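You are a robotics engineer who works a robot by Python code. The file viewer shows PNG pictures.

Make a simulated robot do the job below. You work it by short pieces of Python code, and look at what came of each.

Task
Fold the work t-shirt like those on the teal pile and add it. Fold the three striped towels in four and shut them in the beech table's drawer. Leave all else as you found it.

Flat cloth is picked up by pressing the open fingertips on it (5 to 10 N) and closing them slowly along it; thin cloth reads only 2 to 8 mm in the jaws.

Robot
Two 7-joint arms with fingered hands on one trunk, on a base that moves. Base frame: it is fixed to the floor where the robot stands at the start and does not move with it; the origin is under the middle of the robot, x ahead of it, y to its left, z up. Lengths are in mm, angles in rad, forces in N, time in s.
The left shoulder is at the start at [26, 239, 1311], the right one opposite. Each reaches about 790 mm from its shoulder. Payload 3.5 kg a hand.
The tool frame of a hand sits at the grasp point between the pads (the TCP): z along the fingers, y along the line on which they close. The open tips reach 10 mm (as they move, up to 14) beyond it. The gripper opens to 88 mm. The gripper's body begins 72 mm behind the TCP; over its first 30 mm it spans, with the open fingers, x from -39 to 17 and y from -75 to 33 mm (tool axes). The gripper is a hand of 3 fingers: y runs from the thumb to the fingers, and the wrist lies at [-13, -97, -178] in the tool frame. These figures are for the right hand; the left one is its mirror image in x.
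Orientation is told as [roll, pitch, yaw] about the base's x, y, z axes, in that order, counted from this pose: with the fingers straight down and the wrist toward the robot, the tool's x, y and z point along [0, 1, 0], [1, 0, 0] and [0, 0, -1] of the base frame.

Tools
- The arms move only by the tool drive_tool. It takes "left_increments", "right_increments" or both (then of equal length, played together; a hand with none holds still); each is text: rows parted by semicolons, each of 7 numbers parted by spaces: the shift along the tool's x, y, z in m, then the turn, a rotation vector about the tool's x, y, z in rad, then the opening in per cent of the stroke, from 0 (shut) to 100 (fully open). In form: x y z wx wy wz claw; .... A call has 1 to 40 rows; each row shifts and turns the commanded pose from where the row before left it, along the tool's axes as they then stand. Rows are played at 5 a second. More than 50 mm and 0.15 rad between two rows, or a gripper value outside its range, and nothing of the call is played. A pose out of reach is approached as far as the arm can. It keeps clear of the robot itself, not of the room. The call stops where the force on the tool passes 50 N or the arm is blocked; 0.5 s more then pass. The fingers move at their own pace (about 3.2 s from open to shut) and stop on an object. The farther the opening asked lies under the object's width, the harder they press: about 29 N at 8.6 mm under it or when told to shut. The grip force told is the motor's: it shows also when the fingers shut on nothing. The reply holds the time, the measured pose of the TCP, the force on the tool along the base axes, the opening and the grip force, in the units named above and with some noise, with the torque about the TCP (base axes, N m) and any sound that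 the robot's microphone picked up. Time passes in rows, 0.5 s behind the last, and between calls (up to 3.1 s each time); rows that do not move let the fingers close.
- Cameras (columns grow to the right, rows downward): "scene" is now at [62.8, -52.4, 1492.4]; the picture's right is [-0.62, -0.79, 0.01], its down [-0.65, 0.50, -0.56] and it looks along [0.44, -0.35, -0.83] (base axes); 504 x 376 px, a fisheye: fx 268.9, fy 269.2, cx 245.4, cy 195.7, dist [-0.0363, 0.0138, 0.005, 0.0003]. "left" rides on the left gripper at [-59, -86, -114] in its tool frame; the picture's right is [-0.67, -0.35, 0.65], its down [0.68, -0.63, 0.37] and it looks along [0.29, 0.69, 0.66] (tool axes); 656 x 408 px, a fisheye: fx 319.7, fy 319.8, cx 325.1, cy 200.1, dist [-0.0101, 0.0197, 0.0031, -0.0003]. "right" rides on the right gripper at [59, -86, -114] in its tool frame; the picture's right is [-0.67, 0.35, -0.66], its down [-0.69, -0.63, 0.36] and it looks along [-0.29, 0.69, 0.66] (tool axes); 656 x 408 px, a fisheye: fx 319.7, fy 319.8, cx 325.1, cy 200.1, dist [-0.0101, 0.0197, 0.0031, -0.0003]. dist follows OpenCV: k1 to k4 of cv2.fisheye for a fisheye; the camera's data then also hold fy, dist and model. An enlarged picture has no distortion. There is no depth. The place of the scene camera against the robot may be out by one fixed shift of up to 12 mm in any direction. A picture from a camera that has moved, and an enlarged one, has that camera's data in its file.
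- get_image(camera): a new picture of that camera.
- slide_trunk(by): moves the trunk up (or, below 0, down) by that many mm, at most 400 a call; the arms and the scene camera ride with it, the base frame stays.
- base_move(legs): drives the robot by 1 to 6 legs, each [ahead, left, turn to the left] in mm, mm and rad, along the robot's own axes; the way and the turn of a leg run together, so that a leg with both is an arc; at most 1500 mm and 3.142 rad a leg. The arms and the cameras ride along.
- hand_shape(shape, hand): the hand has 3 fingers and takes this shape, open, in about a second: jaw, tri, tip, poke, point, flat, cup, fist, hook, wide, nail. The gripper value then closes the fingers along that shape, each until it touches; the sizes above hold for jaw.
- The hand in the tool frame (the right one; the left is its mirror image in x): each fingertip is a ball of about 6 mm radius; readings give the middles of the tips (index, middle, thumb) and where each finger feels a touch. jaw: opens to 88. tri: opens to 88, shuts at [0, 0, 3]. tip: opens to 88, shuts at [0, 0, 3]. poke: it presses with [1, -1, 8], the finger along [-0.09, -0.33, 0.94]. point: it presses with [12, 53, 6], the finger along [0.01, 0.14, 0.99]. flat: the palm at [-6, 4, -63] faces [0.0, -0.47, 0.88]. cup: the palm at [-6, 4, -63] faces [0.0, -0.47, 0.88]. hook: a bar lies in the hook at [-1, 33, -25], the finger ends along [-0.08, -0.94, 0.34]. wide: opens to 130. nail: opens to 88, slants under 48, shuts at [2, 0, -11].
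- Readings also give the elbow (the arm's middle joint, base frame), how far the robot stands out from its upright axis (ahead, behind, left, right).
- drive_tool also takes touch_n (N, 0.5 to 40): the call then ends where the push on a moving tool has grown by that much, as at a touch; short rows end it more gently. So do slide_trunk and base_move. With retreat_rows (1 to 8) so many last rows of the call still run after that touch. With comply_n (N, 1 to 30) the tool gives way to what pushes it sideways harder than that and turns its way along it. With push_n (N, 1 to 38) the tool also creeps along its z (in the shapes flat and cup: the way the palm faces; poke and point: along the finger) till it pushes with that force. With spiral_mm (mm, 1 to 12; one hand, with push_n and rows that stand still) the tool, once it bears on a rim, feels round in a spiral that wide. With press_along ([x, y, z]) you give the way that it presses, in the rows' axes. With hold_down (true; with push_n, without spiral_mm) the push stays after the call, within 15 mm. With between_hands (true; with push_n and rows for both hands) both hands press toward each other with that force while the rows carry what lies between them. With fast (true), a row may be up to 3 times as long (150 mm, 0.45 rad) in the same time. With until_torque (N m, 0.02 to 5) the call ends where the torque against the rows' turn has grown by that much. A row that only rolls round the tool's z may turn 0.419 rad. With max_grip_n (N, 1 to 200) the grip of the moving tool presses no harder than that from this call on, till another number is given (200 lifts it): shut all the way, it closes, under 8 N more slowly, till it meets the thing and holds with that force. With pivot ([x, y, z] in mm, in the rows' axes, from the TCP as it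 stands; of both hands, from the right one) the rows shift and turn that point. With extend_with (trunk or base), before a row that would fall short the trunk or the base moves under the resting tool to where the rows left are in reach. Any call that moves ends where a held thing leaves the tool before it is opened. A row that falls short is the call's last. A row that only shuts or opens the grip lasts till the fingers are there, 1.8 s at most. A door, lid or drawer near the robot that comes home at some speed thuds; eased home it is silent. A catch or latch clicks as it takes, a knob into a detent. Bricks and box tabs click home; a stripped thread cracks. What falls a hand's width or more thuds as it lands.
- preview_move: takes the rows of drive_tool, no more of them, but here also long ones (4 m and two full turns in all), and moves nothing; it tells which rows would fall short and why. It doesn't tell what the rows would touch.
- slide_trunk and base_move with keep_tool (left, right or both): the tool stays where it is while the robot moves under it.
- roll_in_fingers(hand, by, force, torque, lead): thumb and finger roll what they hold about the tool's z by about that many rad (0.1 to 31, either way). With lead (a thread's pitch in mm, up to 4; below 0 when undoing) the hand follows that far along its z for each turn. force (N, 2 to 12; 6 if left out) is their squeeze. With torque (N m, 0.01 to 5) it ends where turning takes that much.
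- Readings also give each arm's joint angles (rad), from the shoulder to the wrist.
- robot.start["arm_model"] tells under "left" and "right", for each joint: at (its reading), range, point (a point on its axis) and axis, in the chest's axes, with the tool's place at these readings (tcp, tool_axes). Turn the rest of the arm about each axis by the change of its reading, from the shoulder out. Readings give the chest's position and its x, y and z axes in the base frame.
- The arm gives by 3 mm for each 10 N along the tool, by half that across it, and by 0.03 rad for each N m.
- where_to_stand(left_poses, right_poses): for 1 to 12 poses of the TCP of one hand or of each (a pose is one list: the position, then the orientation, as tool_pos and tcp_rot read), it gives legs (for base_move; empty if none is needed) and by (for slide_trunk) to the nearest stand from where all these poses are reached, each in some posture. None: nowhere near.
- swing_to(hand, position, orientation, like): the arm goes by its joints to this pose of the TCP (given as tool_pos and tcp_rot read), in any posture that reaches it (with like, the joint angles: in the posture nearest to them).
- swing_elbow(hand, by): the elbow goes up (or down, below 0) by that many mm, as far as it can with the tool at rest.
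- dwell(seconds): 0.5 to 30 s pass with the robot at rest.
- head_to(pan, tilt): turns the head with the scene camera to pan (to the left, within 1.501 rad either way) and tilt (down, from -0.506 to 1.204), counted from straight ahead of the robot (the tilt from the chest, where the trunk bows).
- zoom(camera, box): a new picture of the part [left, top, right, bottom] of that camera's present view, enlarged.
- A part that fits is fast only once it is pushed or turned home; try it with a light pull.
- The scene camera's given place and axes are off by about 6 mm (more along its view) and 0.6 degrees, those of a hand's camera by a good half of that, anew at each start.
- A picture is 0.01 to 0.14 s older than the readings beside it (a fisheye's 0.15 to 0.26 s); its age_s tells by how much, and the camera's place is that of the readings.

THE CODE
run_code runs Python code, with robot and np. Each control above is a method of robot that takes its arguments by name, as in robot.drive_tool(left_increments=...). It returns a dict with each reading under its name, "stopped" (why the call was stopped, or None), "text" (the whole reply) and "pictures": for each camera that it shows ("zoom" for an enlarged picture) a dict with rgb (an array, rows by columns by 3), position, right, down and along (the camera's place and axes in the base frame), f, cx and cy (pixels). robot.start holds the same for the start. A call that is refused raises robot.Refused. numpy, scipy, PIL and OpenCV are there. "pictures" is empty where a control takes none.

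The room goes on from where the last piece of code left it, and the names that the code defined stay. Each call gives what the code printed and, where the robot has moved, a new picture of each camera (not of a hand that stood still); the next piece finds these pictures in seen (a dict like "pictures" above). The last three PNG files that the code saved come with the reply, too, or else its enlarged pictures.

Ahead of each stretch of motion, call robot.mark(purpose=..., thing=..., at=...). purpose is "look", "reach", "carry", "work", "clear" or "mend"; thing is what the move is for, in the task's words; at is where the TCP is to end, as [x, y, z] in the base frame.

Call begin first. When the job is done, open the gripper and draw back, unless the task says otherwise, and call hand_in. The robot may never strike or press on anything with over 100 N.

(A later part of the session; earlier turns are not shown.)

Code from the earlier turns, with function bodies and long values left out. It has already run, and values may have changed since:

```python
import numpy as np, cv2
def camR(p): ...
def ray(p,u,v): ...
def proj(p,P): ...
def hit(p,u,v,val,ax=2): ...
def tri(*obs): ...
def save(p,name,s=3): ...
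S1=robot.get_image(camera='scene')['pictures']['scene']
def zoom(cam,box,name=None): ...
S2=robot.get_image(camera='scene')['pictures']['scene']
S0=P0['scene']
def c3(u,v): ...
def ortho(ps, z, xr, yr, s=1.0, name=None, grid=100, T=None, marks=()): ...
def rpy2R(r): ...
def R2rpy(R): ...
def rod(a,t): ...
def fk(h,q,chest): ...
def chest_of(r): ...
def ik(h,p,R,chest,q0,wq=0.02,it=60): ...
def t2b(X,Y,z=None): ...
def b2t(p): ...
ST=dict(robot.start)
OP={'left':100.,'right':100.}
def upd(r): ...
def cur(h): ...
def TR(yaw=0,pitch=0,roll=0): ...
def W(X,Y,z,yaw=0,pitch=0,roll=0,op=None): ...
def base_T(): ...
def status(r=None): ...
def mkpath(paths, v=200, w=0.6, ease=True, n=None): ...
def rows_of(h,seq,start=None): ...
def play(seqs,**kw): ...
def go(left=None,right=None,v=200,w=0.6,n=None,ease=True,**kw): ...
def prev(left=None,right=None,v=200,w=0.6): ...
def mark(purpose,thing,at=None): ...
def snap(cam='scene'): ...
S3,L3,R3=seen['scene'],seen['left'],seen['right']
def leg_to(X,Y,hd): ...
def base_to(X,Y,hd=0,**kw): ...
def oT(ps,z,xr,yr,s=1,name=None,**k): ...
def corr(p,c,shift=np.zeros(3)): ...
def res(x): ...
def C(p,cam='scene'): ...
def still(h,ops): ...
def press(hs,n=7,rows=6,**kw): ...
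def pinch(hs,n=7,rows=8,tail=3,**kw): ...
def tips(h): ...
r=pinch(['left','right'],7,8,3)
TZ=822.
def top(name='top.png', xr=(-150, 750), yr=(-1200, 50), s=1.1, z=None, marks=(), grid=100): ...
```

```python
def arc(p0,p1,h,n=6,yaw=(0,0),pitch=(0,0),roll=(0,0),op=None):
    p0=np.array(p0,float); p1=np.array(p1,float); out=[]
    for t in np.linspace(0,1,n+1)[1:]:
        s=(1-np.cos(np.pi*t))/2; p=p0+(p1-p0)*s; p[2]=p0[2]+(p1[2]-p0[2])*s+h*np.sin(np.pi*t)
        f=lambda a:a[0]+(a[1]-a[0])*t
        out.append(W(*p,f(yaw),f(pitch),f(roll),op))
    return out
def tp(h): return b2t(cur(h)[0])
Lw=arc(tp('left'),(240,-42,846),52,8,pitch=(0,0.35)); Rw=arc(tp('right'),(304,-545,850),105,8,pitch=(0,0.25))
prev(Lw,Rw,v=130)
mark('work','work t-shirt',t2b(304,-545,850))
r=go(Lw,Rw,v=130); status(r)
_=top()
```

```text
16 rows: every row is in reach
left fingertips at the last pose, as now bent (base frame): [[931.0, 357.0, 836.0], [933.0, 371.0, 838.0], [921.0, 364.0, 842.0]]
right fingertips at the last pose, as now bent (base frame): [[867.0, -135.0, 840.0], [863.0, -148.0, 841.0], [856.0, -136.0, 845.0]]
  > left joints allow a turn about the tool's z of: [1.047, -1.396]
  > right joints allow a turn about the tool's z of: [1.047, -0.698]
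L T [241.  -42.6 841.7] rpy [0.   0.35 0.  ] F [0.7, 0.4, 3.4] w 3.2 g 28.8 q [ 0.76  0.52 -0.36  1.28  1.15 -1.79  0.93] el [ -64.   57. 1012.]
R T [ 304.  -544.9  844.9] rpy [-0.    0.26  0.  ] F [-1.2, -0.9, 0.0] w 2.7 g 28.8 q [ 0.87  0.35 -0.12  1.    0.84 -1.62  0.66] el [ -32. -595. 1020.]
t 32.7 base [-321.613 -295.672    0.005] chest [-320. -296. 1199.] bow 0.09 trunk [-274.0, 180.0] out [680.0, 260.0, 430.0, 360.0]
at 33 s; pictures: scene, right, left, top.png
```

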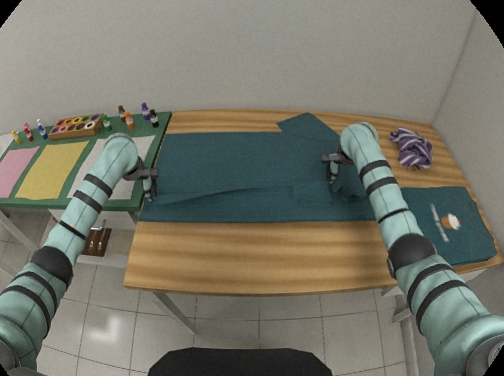

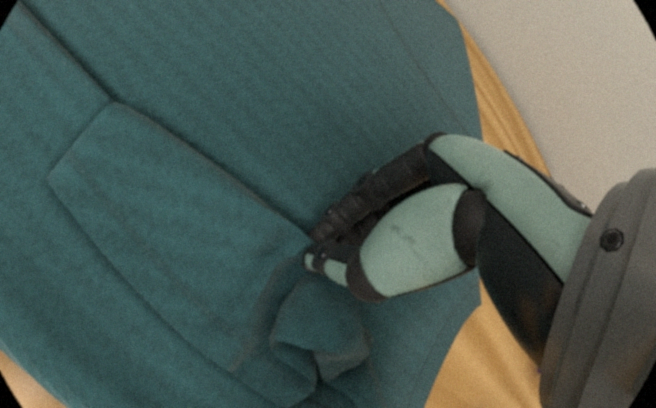

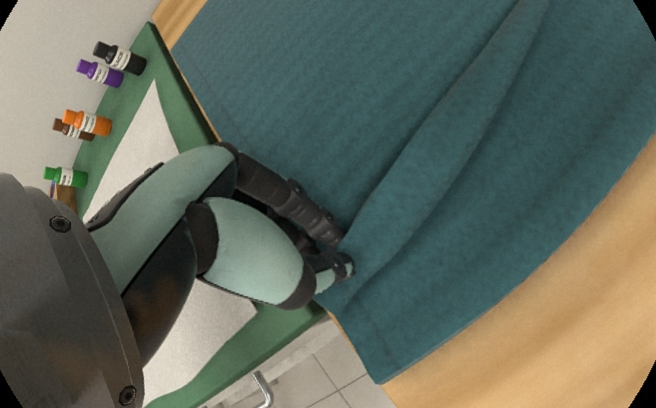

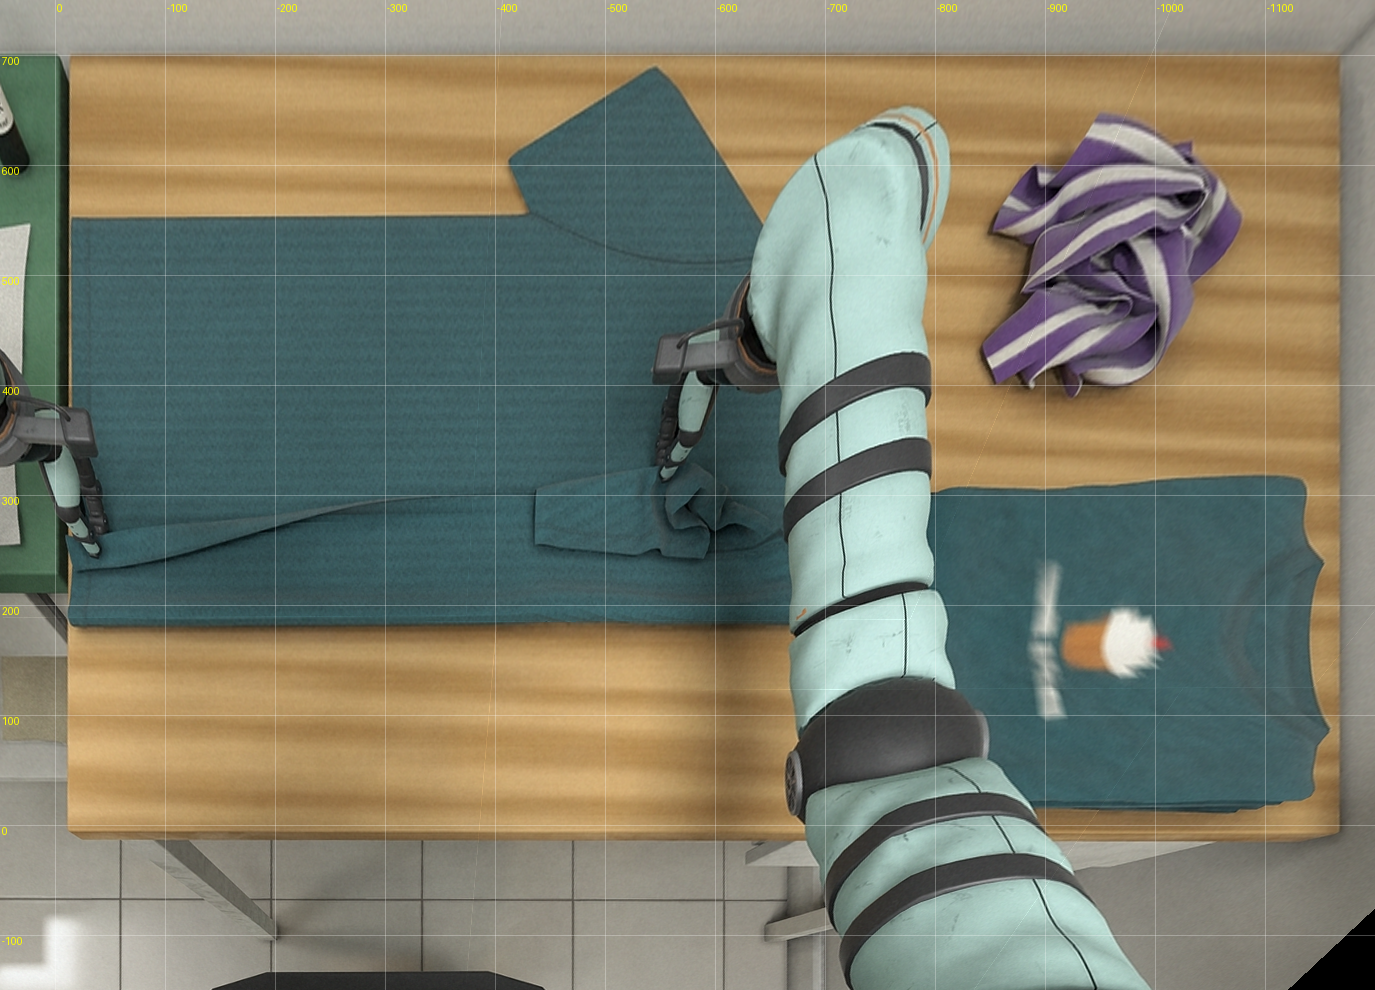

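```python
mark('clear','work t-shirt',t2b(200,-545,900))
l,rr=tp('left'),tp('right')
r=go(left=[W(l[0]+4,l[1],l[2]+2,pitch=.35,op=30)],right=[W(rr[0]+4,rr[1],rr[2]+2,pitch=.25,op=30)],n=5)
r=go(left=[W(l[0]+8,l[1],885,pitch=.25,op=35),W(205,-110,900,op=35)],right=[W(rr[0]+4,rr[1],895,pitch=.15,op=35),W(205,-545,900,op=35)],v=160); status(r)
_=top()
```

```text
> left joints allow a turn about the tool's z of: [5.061, -1.571]
  > right joints allow a turn about the tool's z of: [1.745, -4.887]
L T [ 205.5 -111.1  899.9] rpy [-0.  0.  0.] F [-0.5, 1.0, 0.5] w 29.7 g 0.1 q [ 0.59  0.52 -0.41  1.84  0.9  -1.82  1.22] el [-108.   64.  977.]
R T [ 205.4 -544.6  899.8] rpy [-0.01  0.01 -0.  ] F [-1.1, -0.5, -1.2] w 29.3 g 0.1 q [ 0.46  0.37 -0.06  1.86  0.86 -1.87  0.87] el [-136. -629.  944.]
t 35.9 base [-321.613 -295.672    0.005] chest [-320. -296. 1199.] bow 0.09 trunk [-274.0, 180.0] out [580.0, 260.0, 430.0, 400.0]
at 36 s; pictures: scene, right, left, top.png
```

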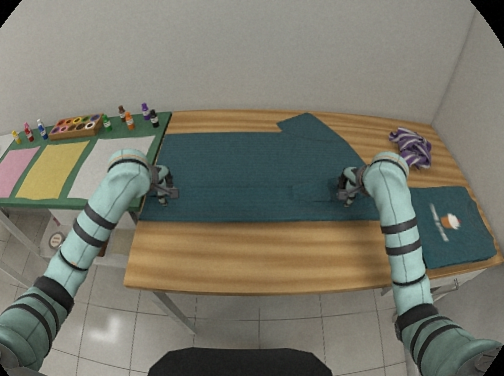

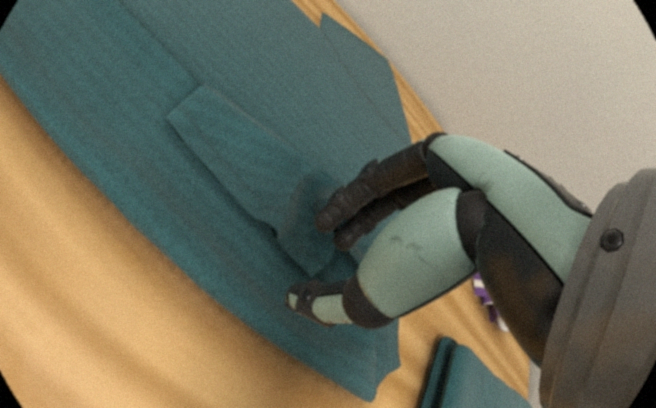

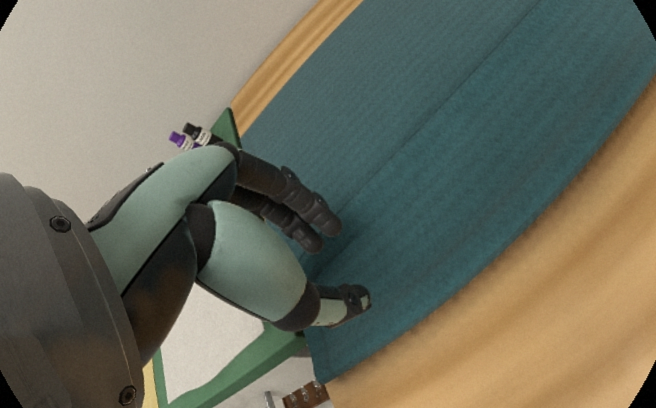

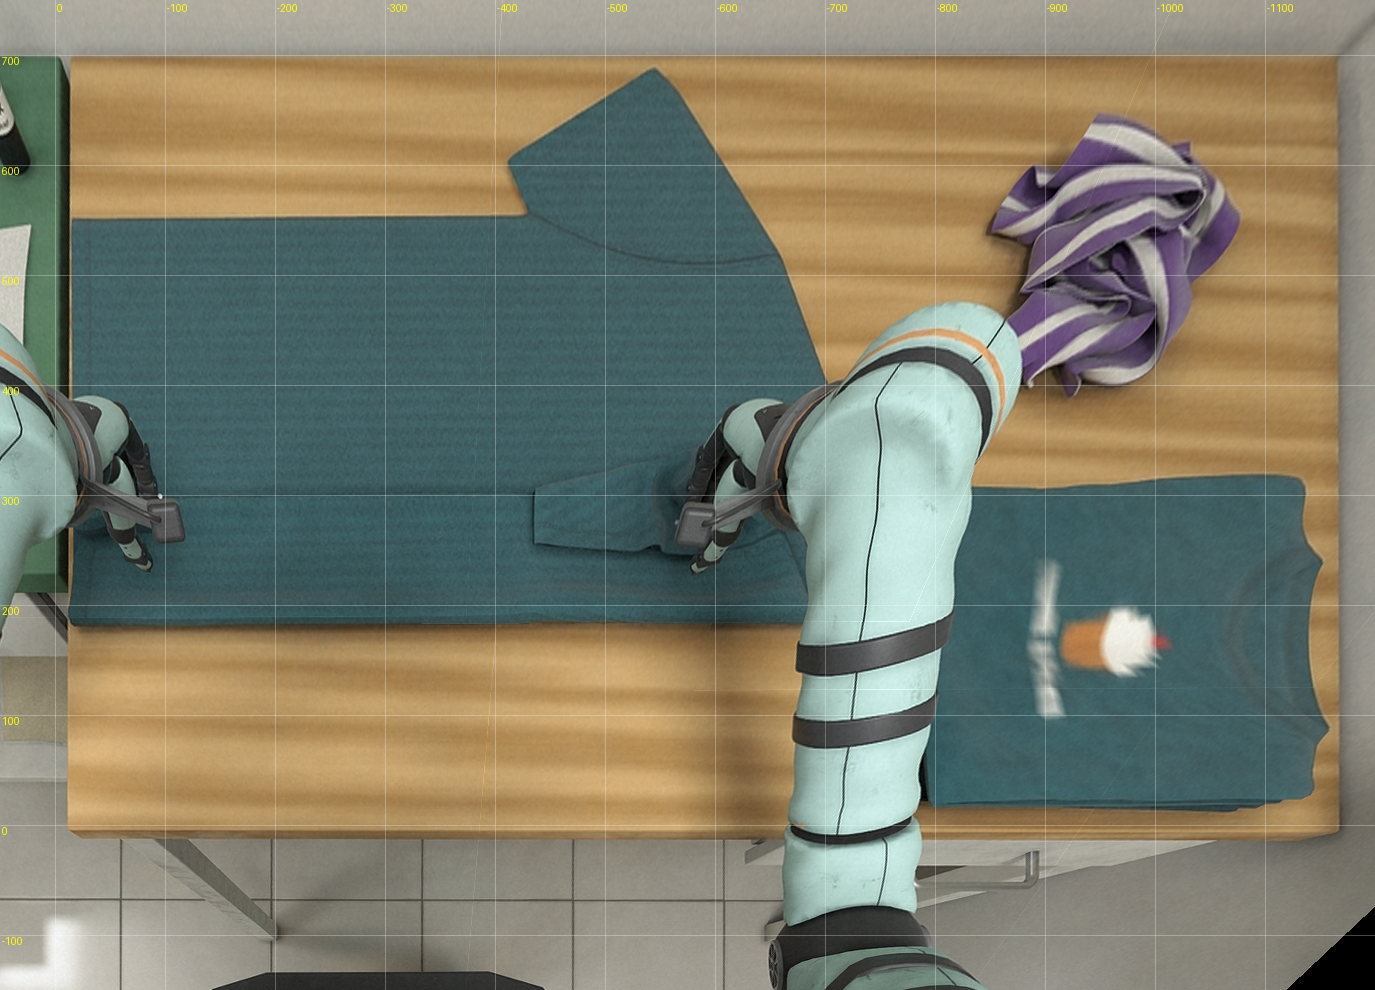

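```python
mark('reach','work t-shirt',t2b(232,-560,835))
r=go(left=[W(232,-130,868,op=14),W(232,-130,840,op=12)],right=[W(232,-560,868,op=14),W(232,-560,840,op=12)],v=100)
r=press(['left','right'],5,7); status(r)
mark('work','work t-shirt',t2b(19,-560,832))
l,rr=tp('left'),tp('right')
r=go(left=[W(l[0]-60,l[1],l[2])],right=[W(rr[0]-60,rr[1],rr[2])],v=70,push_n=5); status(r)
_=top()
```

```text
> left joints allow a turn about the tool's z of: [2.094, -1.92]
  > right joints allow a turn about the tool's z of: [2.269, -1.92]
L T [ 230.7 -129.7  834.2] rpy [0. 0. 0.] F [1.2, 0.7, 2.1] w 9.7 g 0.1 q [ 0.61  0.45 -0.51  1.6   0.71 -1.54  1.12] el [-102.   43.  971.]
R T [ 231.  -560.   834.6] rpy [ 0. -0.  0.] F [-1.7, -0.2, 5.4] w 10.6 g 0.1 q [ 0.44  0.39 -0.11  1.62  0.72 -1.51  0.71] el [-141. -635.  945.]
t 39.0 base [-321.613 -295.672    0.005] chest [-322. -296. 1199.] bow 0.09 trunk [-274.0, 180.0] out [600.0, 260.0, 410.0, 410.0]
  > left joints allow a turn about the tool's z of: [4.887, -1.222]
  > right joints allow a turn about the tool's z of: [1.396, -4.712]
L T [ 171.7 -129.3  833.1] rpy [-0. -0. -0.] F [3.2, 0.6, 6.7] w 12.3 g 0.1 q [ 0.45  0.48 -0.51  1.85  0.69 -1.64  1.2 ] el [-147.   59.  950.]
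R T [ 171.6 -560.2  834. ] rpy [ 0. -0. -0.] F [1.6, -1.2, 4.9] w 12.5 g 0.1 q [ 0.27  0.39 -0.1   1.86  0.74 -1.6   0.76] el [-193. -643.  927.]
t 40.7 base [-321.613 -295.672    0.005] chest [-322. -297. 1199.] bow 0.09 trunk [-274.0, 180.0] out [540.0, 260.0, 430.0, 410.0]
at 41 s; pictures: scene, right, left, top.png
```

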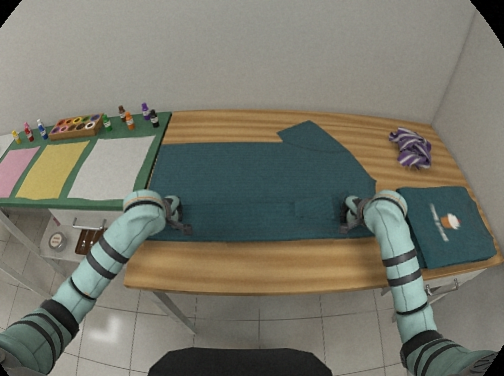

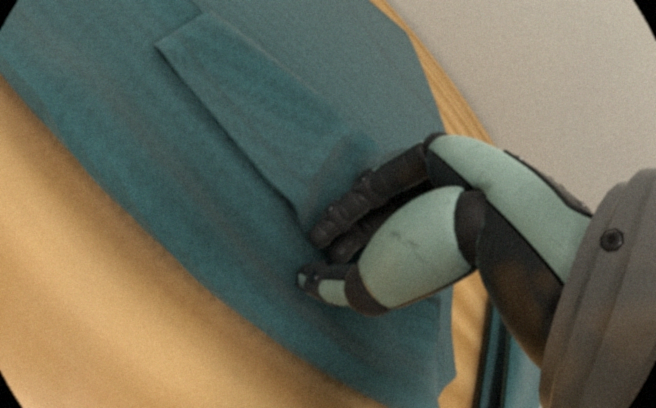

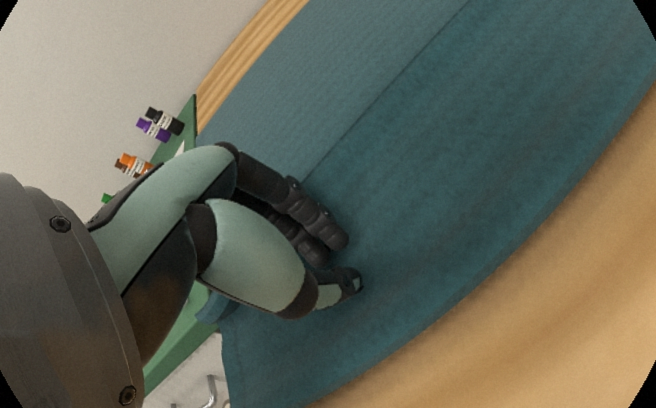

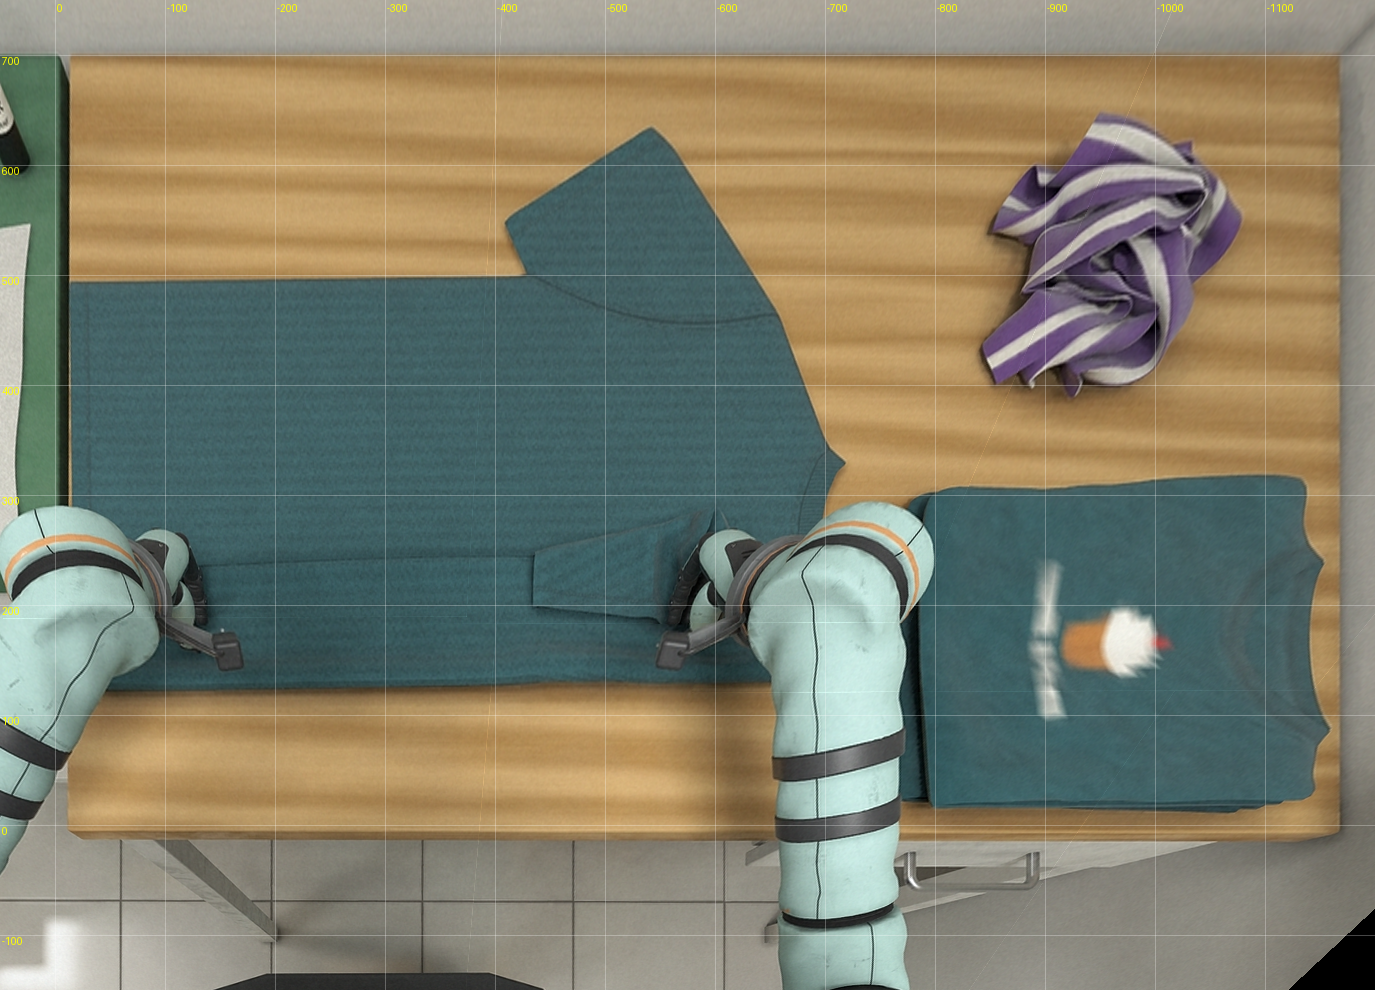

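```python
l,rr=tp('left'),tp('right')
r=go(left=[W(22,l[1]-12,l[2])],right=[W(17,rr[1]-12,rr[2])],v=90,push_n=5); status(r)
mark('reach','work t-shirt',t2b(200,-545,920))
r=go(left=[W(24,-140,870,op=20),W(120,-90,925,op=35),W(200,-55,925,op=42)],right=[W(19,-572,870,op=20),W(120,-565,925,op=35),W(290,-545,925,op=42)],v=200); status(r)
_=top()
```

```text
> left joints allow a turn about the tool's z of: [5.585, -0.873]
  > right joints allow a turn about the tool's z of: [0.873, -5.236]
L T [  21.7 -141.6  833.3] rpy [-0. -0. -0.] F [2.7, -0.1, 4.9] w 10.6 g 0.0 q [ 0.07  0.48 -0.6   2.32  0.53 -1.84  1.34] el [-266.   68.  921.]
R T [  16.8 -571.3  834.2] rpy [-0.  0. -0.] F [0.8, -1.9, 5.8] w 9.7 g 0.0 q [-0.21  0.43 -0.07  2.35  0.71 -1.62  0.79] el [-343. -659.  927.]
t 43.4 base [-321.613 -295.672    0.005] chest [-324. -297. 1199.] bow 0.09 trunk [-274.0, 180.0] out [390.0, 260.0, 440.0, 430.0]
  > left joints allow a turn about the tool's z of: [4.887, -1.745]
  > right joints allow a turn about the tool's z of: [1.92, -1.571]
L T [200.3 -54.3 922.4] rpy [0. 0. 0.] F [-1.5, 0.0, -0.5] w 35.1 g 0.0 q [ 0.51  0.48 -0.17  1.9   0.97 -1.92  1.04] el [-127.   65.  964.]
R T [ 290.2 -545.2  921.5] rpy [-0.    0.01 -0.  ] F [-0.9, -0.3, -0.8] w 34.7 g 0.1 q [ 0.72  0.42 -0.1   1.49  0.86 -1.72  0.8 ] el [ -66. -624.  994.]
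t 45.9 base [-321.613 -295.672    0.005] chest [-320. -296. 1198.] bow 0.09 trunk [-274.0, 180.0] out [660.0, 260.0, 430.0, 400.0]
at 46 s; pictures: scene, right, left, top.png
```

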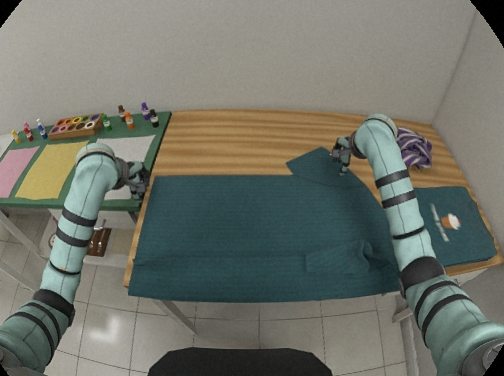

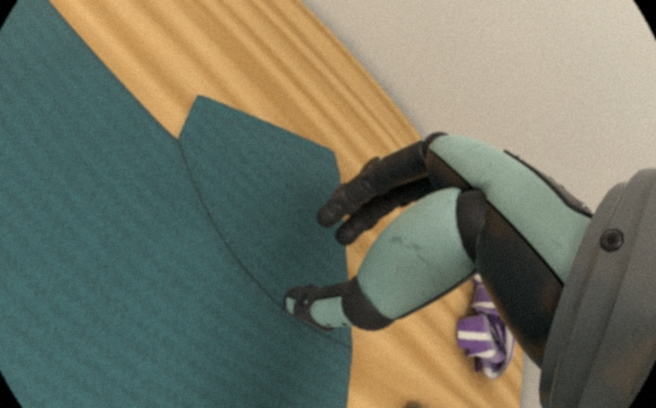

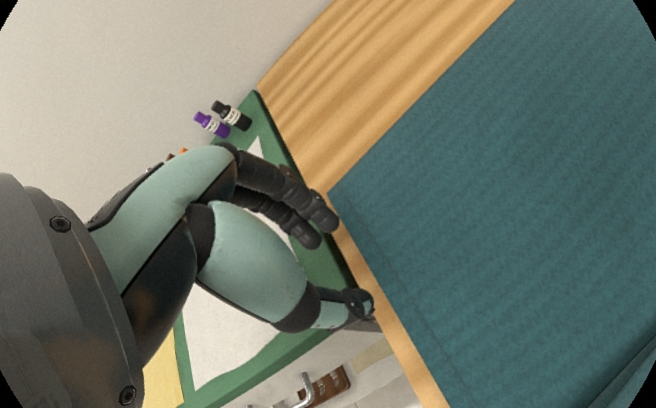

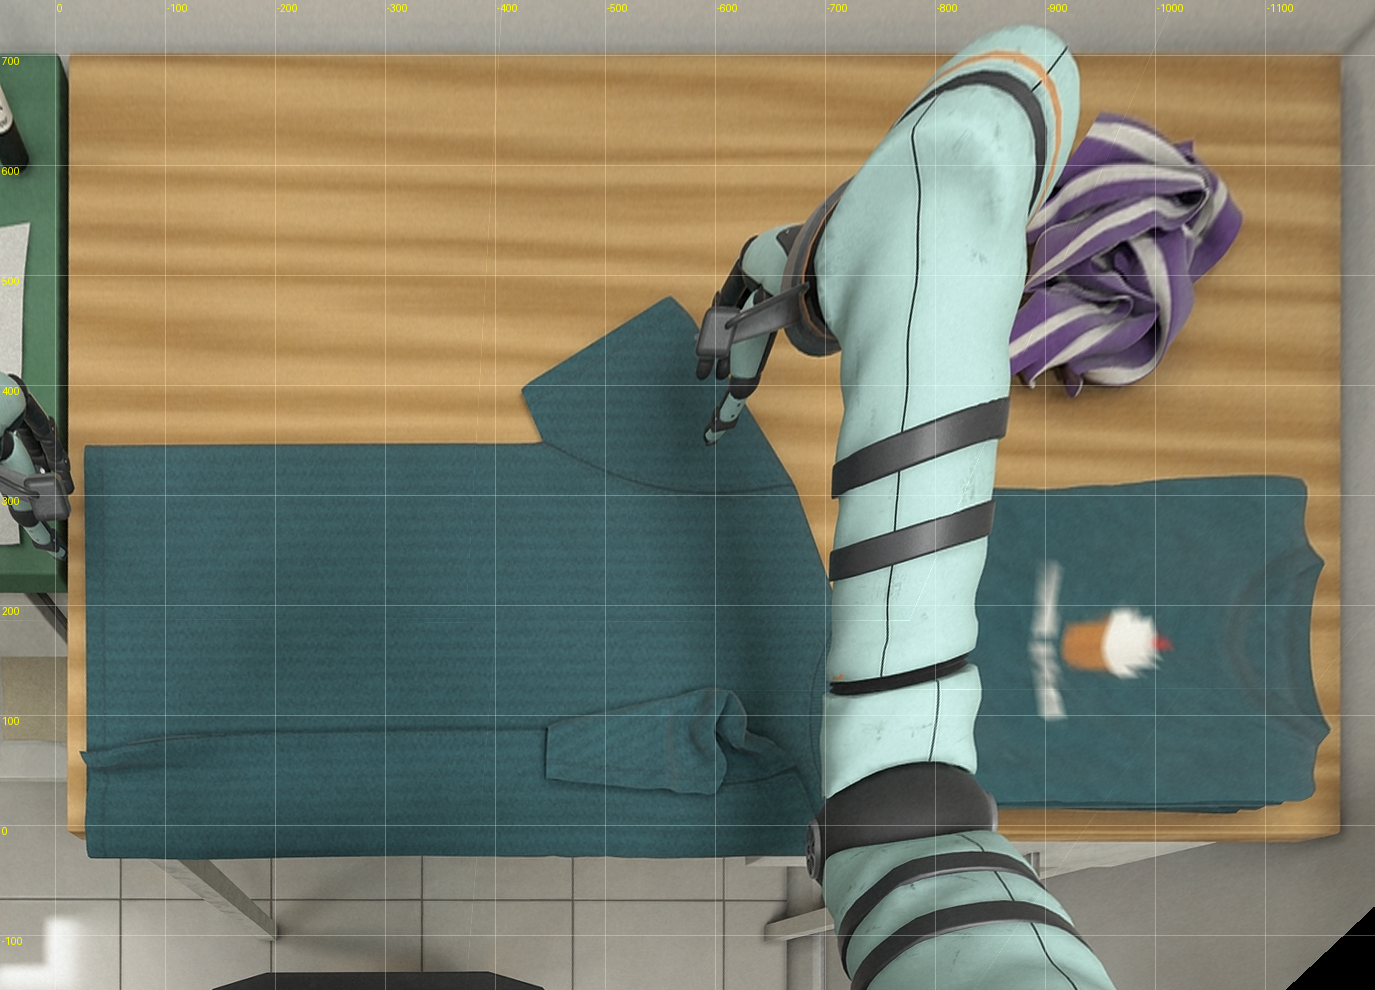

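```python
def chk(h,wps,dbase=(0,0),dz=0):
    Cc,c=chest_of(ST); c=c+np.r_[t2b(*dbase)-t2b(0,0),dz]; q=np.array(ST[h+'_joint angles'])
    for p,R,_ in wps:
        q,ep,er,pts=ik(h,p,R,(Cc,c),q); print(h[0],b2t(p).round(),'q',q.round(2),'err',round(ep,1),round(er,2),'el',b2t(pts[3]).round())
chk('right',[W(430,-548,831),W(250,-548,950),W(90,-548,848)],(62,0))
mark('reach','work t-shirt',t2b(430,-548,832))
r=base_to(-258,-298,0); status(r)
Lw=[W(316,-57,870,op=42),W(316,-57,837,op=42)]; Rw=[W(429,-548,870,op=42),W(430,-548,837,op=42)]
prev(Lw,Rw)
r=go(Lw,Rw,v=130); status(r)
r=press(['left','right'],7,8); status(r)
```

```text
r [ 430. -548.  831.] q [ 0.97  0.43 -0.41  0.75  0.8  -1.03  0.54] err 0.0 0.0 el [  51. -599. 1047.]
r [ 250. -548.  950.] q [ 0.7   1.06 -0.61  2.    1.2  -1.59  1.39] err 0.0 0.0 el [ -44. -766. 1089.]
r [  90. -548.  848.] q [ 0.04  0.99 -0.49  2.38  0.72 -1.53  1.43] err 0.0 0.0 el [-194. -778. 1017.]
L T [267.1 -58.8 922.3] rpy [ 0.    0.01 -0.  ] F [0.0, 0.8, -1.3] w 35.1 g 0.1 q [ 0.51  0.48 -0.17  1.9   0.98 -1.92  1.04] el [-61.  63. 964.]
R T [ 354.8 -550.   920.4] rpy [-0.    0.01 -0.01] F [-1.6, -0.6, -1.8] w 34.7 g 0.0 q [ 0.72  0.42 -0.1   1.5   0.86 -1.72  0.8 ] el [  -3. -628.  993.]
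t 47.5 base [-256.235 -296.65     0.004] chest [-254. -299. 1198.] bow 0.09 trunk [-274.0, 181.0] out [660.0, 260.0, 430.0, 400.0]
5 rows: every row is in reach
left fingertips at the last pose, as now bent (base frame): [[1015.0, 320.0, 835.0], [1019.0, 334.0, 835.0], [970.0, 337.0, 834.0]]
right fingertips at the last pose, as now bent (base frame): [[1004.0, -174.0, 834.0], [1001.0, -188.0, 834.0], [955.0, -167.0, 835.0]]
  > left joints allow a turn about the tool's z of: [1.745, -2.094]
  > right joints allow a turn about the tool's z of: [0.873, -0.524]
L T [314.6 -57.  837.4] rpy [ 0.  0. -0.] F [-0.6, -0.4, 1.1] w 35.1 g 0.1 q [ 0.55  0.46 -0.26  1.54  0.75 -1.48  0.83] el [-51.  50. 964.]
R T [ 429.1 -547.7  837.2] rpy [-0. -0.  0.] F [-0.8, -0.8, -0.3] w 34.9 g 0.1 q [ 0.94  0.36 -0.22  0.81  0.68 -1.12  0.5 ] el [  43. -592. 1035.]
t 49.2 base [-256.551 -296.629    0.004] chest [-255. -299. 1198.] bow 0.09 trunk [-274.0, 181.0] out [740.0, 260.0, 420.0, 360.0]
  > left joints allow a turn about the tool's z of: [1.745, -1.92]
  > right joints allow a turn about the tool's z of: [0.698, -0.524]
L T [314.4 -56.5 831. ] rpy [ 0.  0. -0.] F [-0.2, 1.8, 6.1] w 36.7 g 0.1 q [ 0.54  0.45 -0.27  1.52  0.74 -1.45  0.82] el [-52.  49. 964.]
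R T [ 429.9 -547.6  830.9] rpy [-0.   -0.01  0.01] F [-2.3, -1.6, 6.4] w 37.2 g 0.0 q [ 0.95  0.35 -0.22  0.76  0.68 -1.08  0.48] el [  46. -590. 1037.]
t 51.2 base [-256.551 -296.629    0.004] chest [-257. -298. 1198.] bow 0.09 trunk [-274.0, 181.0] out [740.0, 260.0, 420.0, 360.0]
at 51 s; pictures: scene, right, left
```

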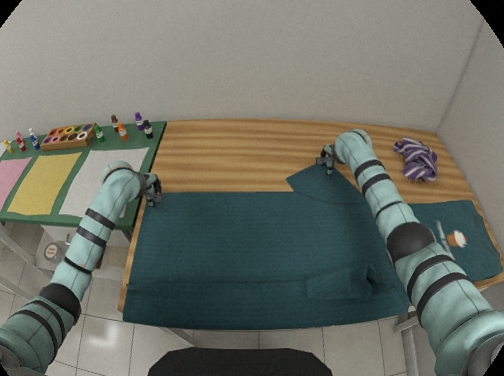

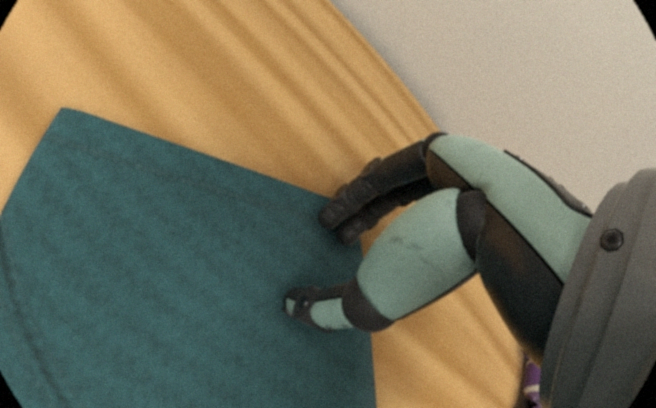

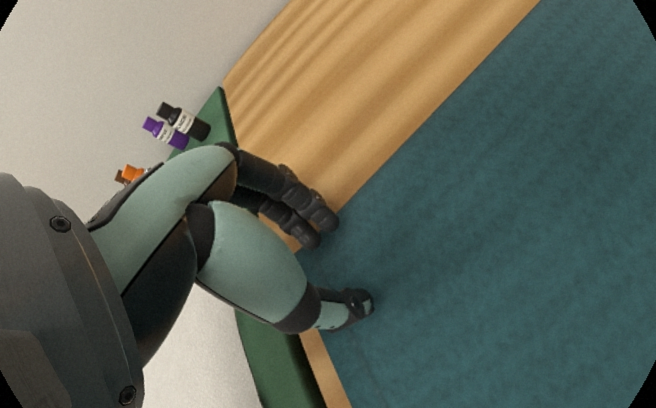

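```python
def pinch(hs,n=7,rows=8,tail=2,dy=0,**kw):
    dy=dy if isinstance(dy,dict) else {h:dy for h in hs}
    inc={h+'_increments':'; '.join(['0 %.5f 0 0 0 0 %.1f'%(dy[h]/rows/1000,o) for o in np.linspace(OP[h],0,rows+1)[1:]]+['0 0 0 0 0 0 0']*tail) for h in hs}
    r=upd(robot.drive_tool(**inc,push_n=n,**kw))
    for h in hs: OP[h]=0.
    return r
r=pinch(['left','right'],7,8,2,dy=-10); status(r)
ok=ST['left_gripper_width']>2 and ST['right_gripper_width']>2
if ok:
    l,rr=tp('left'),tp('right')
    Lw=arc(l,(202,-57,848),48,8,pitch=(0,-0.3)); Rw=arc(rr,(92,-548,856),115,8,pitch=(0,-0.1))
    prev(Lw,Rw,v=140)
    mark('work','work t-shirt',t2b(92,-548,852))
    r=go(Lw,Rw,v=140); status(r)
_=top()
```

```text
> left joints allow a turn about the tool's z of: [1.745, -2.094]
  > right joints allow a turn about the tool's z of: [0.873, -0.524]
L T [305.4 -57.3 830.8] rpy [-0. -0. -0.] F [1.8, -0.9, 8.3] w 4.3 g 28.5 q [ 0.52  0.45 -0.27  1.56  0.73 -1.46  0.83] el [-60.  51. 959.]
R T [ 420.3 -547.4  830.3] rpy [ 0.   -0.01  0.  ] F [0.9, -1.5, 9.3] w 5.0 g 28.8 q [ 0.9   0.36 -0.22  0.85  0.67 -1.12  0.51] el [  36. -596. 1025.]
t 54.0 base [-256.551 -296.629    0.004] chest [-258. -299. 1198.] bow 0.09 trunk [-274.0, 181.0] out [720.0, 260.0, 420.0, 360.0]
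17 rows: every row is in reach
left fingertips at the last pose, as now bent (base frame): [[892.0, 352.0, 843.0], [890.0, 368.0, 844.0], [882.0, 357.0, 843.0]]
right fingertips at the last pose, as now bent (base frame): [[663.0, -85.0, 851.0], [654.0, -98.0, 853.0], [651.0, -85.0, 853.0]]
  > left joints allow a turn about the tool's z of: [5.934, -0.873]
  > right joints allow a turn about the tool's z of: [0.873, -5.411]
L T [201.8 -57.2 843.4] rpy [ 0.   -0.29  0.  ] F [-0.2, 0.7, 2.2] w 3.6 g 29.0 q [ 0.07  0.5  -0.28  2.09  0.36 -1.24  0.91] el [-195.   79.  927.]
R T [  90.9 -547.6  853.7] rpy [ 0.   -0.09 -0.  ] F [-0.5, -1.2, -0.6] w 0.6 g 29.4 q [-0.19  0.42 -0.16  2.41  0.6  -1.59  0.85] el [-275. -657.  923.]
t 57.9 base [-256.551 -296.629    0.004] chest [-258. -299. 1198.] bow 0.09 trunk [-274.0, 181.0] out [490.0, 260.0, 450.0, 420.0]
at 58 s; pictures: scene, right, left, top.png
```

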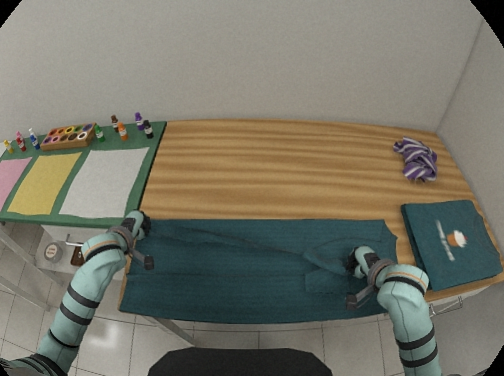

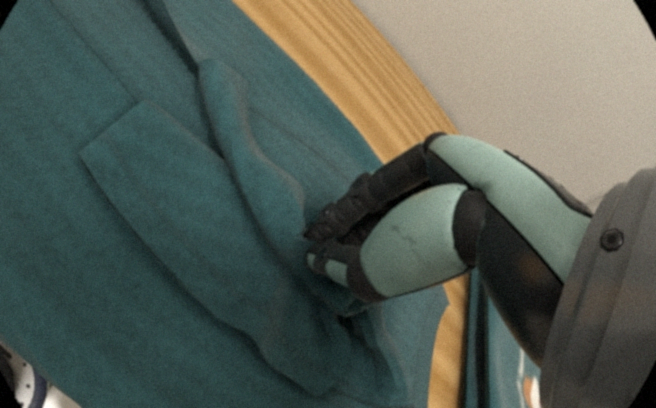

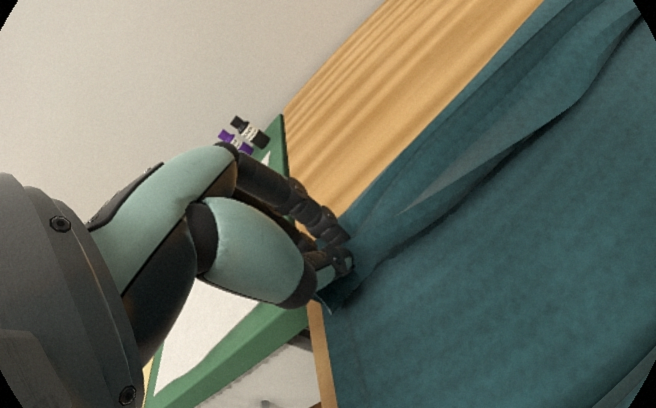

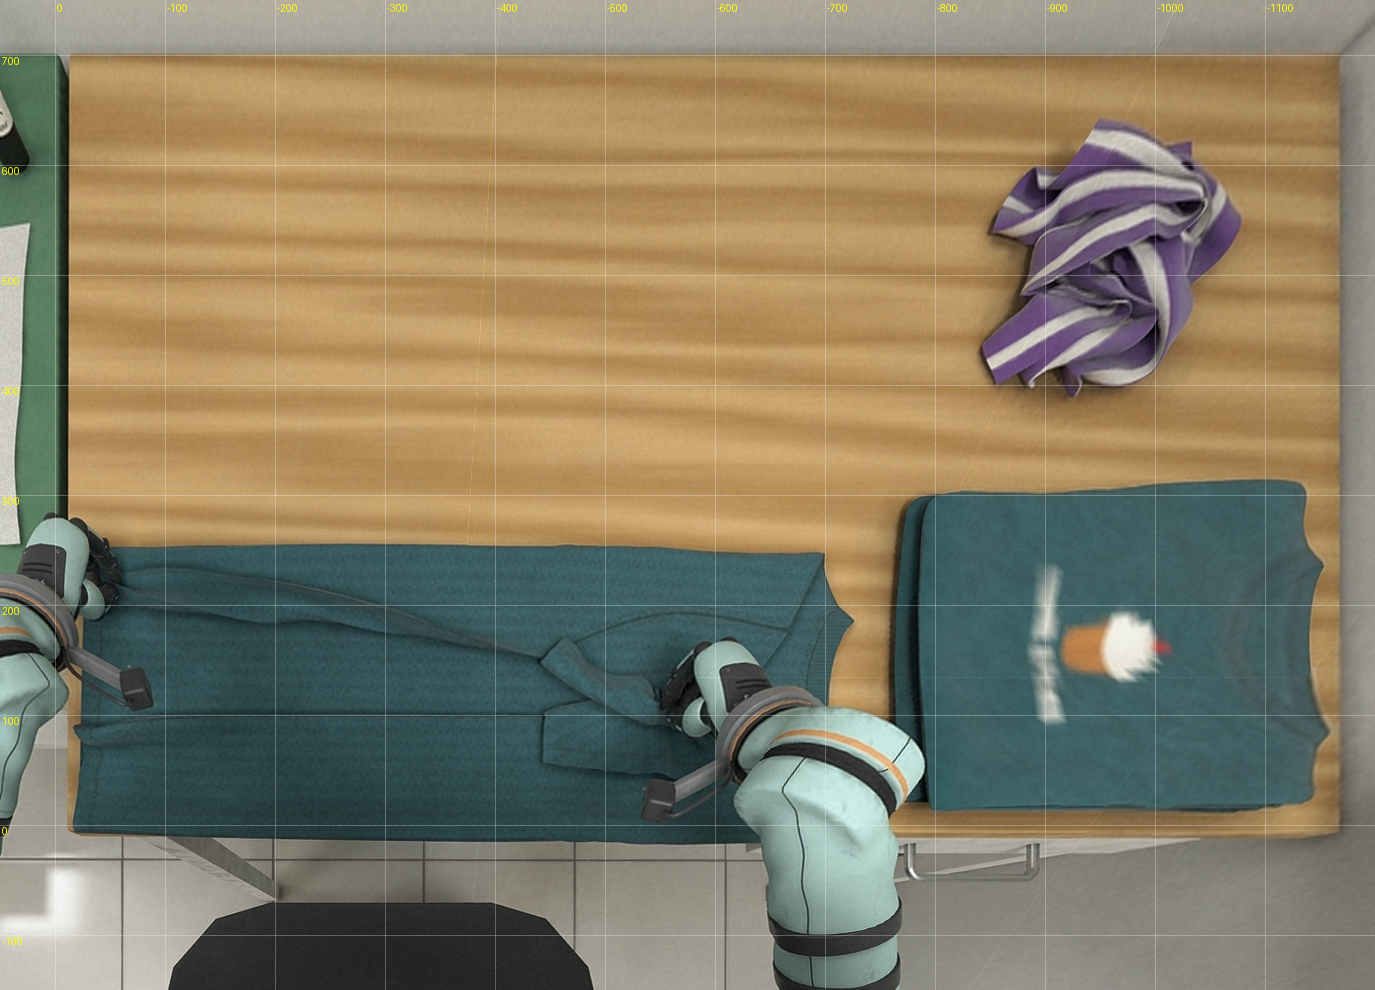

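```python
mark('clear','work t-shirt',t2b(100,-520,930))
l,rr=tp('left'),tp('right')
r=go(left=[W(l[0]-10,l[1],l[2]+1,pitch=-.29,op=32)],right=[W(rr[0]-2,rr[1],rr[2]+1,pitch=-.09,op=32)],n=5)
r=go(left=[W(l[0]-22,l[1],880,pitch=-.2,op=42),W(190,-10,935,op=42)],right=[W(rr[0],rr[1],890,op=42),W(120,-500,940,op=42)],v=160); status(r)
_=top(xr=(-100,400),yr=(-1150,50),s=1.25)
```

```text
> left joints allow a turn about the tool's z of: [5.061, -1.571]
  > right joints allow a turn about the tool's z of: [0.698, -5.585]
L T [191.   -9.8 933.7] rpy [-0.01 -0.   -0.  ] F [-0.7, 1.4, 1.2] w 35.6 g 0.1 q [ 0.28  0.62 -0.03  2.18  1.14 -1.98  1.08] el [-128.  109.  960.]
R T [ 120.8 -500.4  939. ] rpy [-0. -0. -0.] F [-2.6, -1.2, -2.5] w 37.0 g 0.0 q [ 0.2   0.21 -0.14  2.46  1.01 -2.44  1.24] el [-152. -595.  905.]
t 61.7 base [-256.551 -296.629    0.004] chest [-257. -298. 1198.] bow 0.09 trunk [-274.0, 181.0] out [500.0, 260.0, 480.0, 360.0]
at 62 s; pictures: scene, right, left, top.png
```

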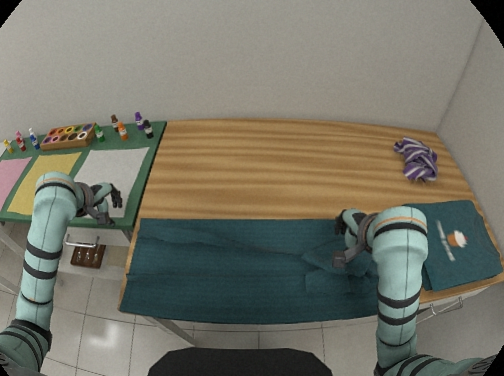

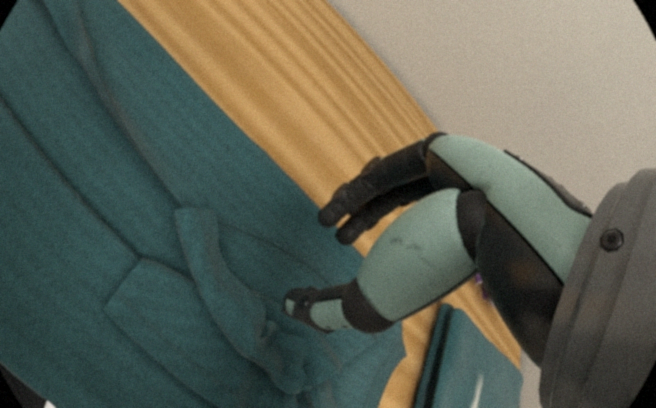

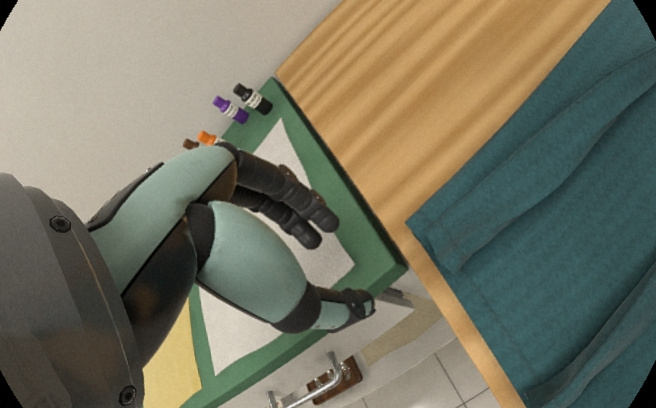

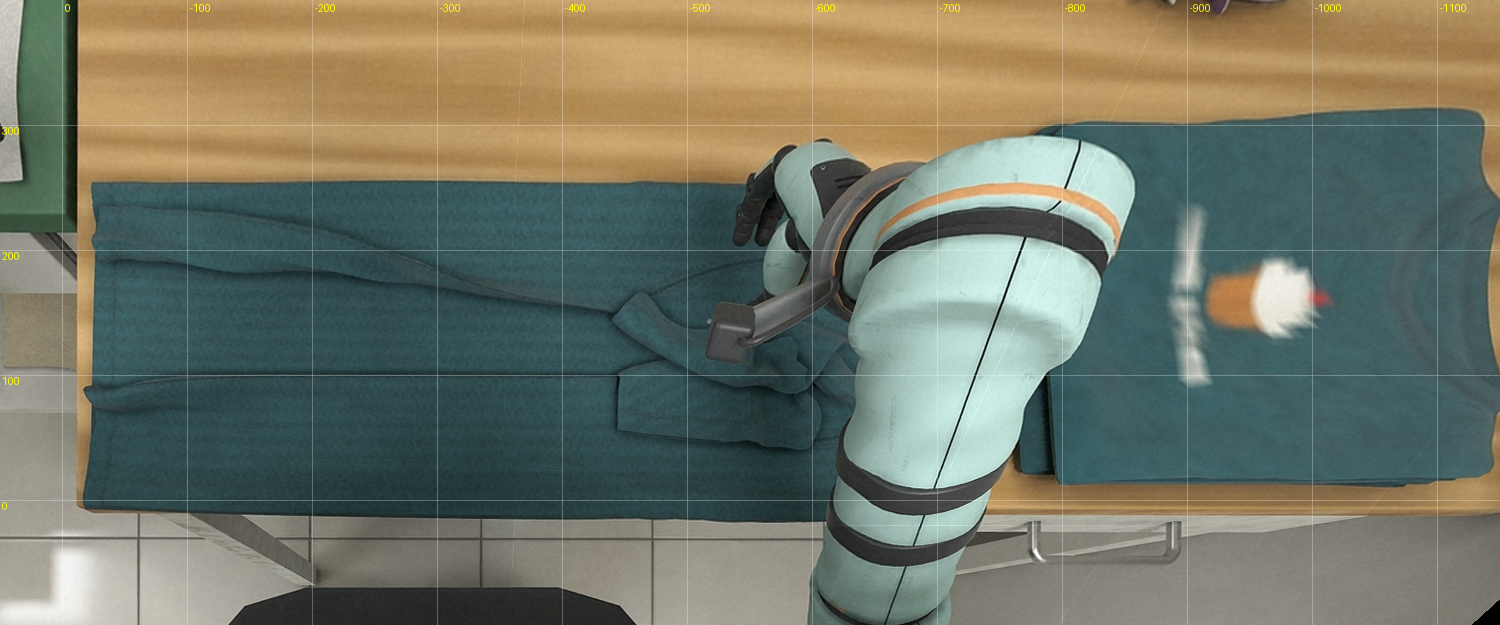

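```python
def hitT(p,u,v,ax,val):
    d=ray(p,u,v); o=b2t(p['position']); dd=b2t(np.asarray(p['position'])+d)-o
    return o+dd*(val-o[ax])/dd[ax]
cS0,cS1,cS2,cS3=C(S0),C(S1),C(S2),C(S3)
X,e=tri((cS0,*c3(1043,168)),(cS2,*c3(383,493))); print('flange',b2t(X),e)
X,e=tri((cS0,*c3(958,166)),(cS2,*c3(311,535))); print('railend',b2t(X),e)
for Yw in(-1175,-1190):
    f1=hitT(cS2,*c3(383,493),1,Yw); f2=hitT(cS2,*c3(1331,717),1,Yw); f0=hitT(cS0,*c3(1043,168),1,Yw); print(Yw,f1,f2,f0)
    for nm,uv in dict(end1=(311,535),g0=(357,545),g1=(718,650),o0=(818,672),o1=(1298,790),end2=(1368,803)).items(): print('   ',nm,hitT(cS2,*c3(*uv),2,f1[2]).round())
h=np.pi/2
chk('right',[W(60,-300,900,yaw=.8),W(40,-55,831,yaw=h),W(40,-200,1050,yaw=h)])
chk('left',[W(215,-55,900,yaw=-.8),W(215,-55,831,yaw=-h),W(215,-200,1050,yaw=-h)])
print('end')
chk('right',[W(40,-400,1000,yaw=1.),W(40,-500,1000,yaw=h),W(40,-670,850,yaw=h,pitch=-.5)],(0,-270))
chk('left',[W(215,-400,1000,yaw=-1.),W(215,-500,1000,yaw=-h),W(215,-670,850,yaw=-h,pitch=.35)],(0,-270))
```

```text
flange [   -9.869 -1173.587  1211.541] [0.4, 0.4]
railend [   20.485 -1101.803  1202.048] [1.1, 1.1]
-1175 [   -8.526 -1175.     1210.187] [ -806.01  -1175.     1209.097] [   -8.223 -1175.     1211.061]
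    end1 [    5. -1092.  1210.]
    g0 [  -52. -1096.  1210.]
    g1 [ -376. -1091.  1210.]
    o0 [ -441. -1095.  1210.]
    o1 [ -761. -1091.  1210.]
    end2 [ -819. -1093.  1210.]
-1190 [    8.932 -1190.     1199.308] [ -815.359 -1190.     1198.182] [    6.125 -1190.     1202.412]
    end1 [   23. -1104.  1199.]
    g0 [  -36. -1109.  1199.]
    g1 [ -371. -1104.  1199.]
    o0 [ -438. -1107.  1199.]
    o1 [ -769. -1103.  1199.]
    end2 [ -829. -1105.  1199.]
r [  60. -300.  900.] q [ 0.71  0.56 -1.04  2.33  0.99 -1.76  1.27] err 0.0 0.0 el [ -17. -652.  991.]
r [ 40. -55. 831.] q [ 1.11 -0.07 -1.32  1.33  1.22 -1.05  0.3 ] err 0.0 0.0 el [  32. -437. 1034.]
r [  40. -200. 1050.] q [ 1.53  0.56 -1.16  2.1   1.72 -1.23  0.66] err 0.0 0.0 el [ 103. -578. 1201.]
l [215. -55. 900.] q [ 0.52  1.03 -0.49  1.88  1.54 -1.23  0.19] err 0.0 0.0 el [ -83.  181. 1059.]
l [215. -55. 831.] q [ 0.62  0.82 -0.53  1.42  2.03 -1.58 -0.78] err 0.0 0.0 el [ -44.  133. 1028.]
l [ 215. -200. 1050.] q [ 1.19  0.89 -0.79  1.71  2.22 -1.57 -0.14] err 0.0 0.0 el [  48.  108. 1153.]
end
r [  40. -400. 1000.] q [ 1.56  0.24 -1.31  1.98  1.32 -1.52  1.56] err 0.0 0.0 el [ 102. -756. 1176.]
r [  40. -500. 1000.] q [ 1.4   0.63 -1.23  2.18  1.58 -1.17  0.61] err 0.0 0.0 el [  93. -881. 1166.]
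r [  40. -670.  850.] q [ 0.14  0.84 -0.55  2.04  2.03 -1.05 -0.94] err 0.0 0.0 el [ -170. -1020.   986.]
l [ 215. -400. 1000.] q [ 0.91  1.08 -0.69  1.95  1.78 -1.33  0.31] err 0.0 0.0 el [ -16. -102. 1126.]
l [ 215. -500. 1000.] q [ 1.13  0.79 -0.84  1.68  2.07 -1.49 -0.16] err 0.0 0.0 el [  52. -183. 1122.]
l [ 215. -670.  850.] q [ 1.24  0.04 -1.05  0.94  1.61 -1.51 -0.1 ] err 0.0 0.0 el [  65. -405. 1078.]
at 62 s; pictures: none, as the robot has not moved
```

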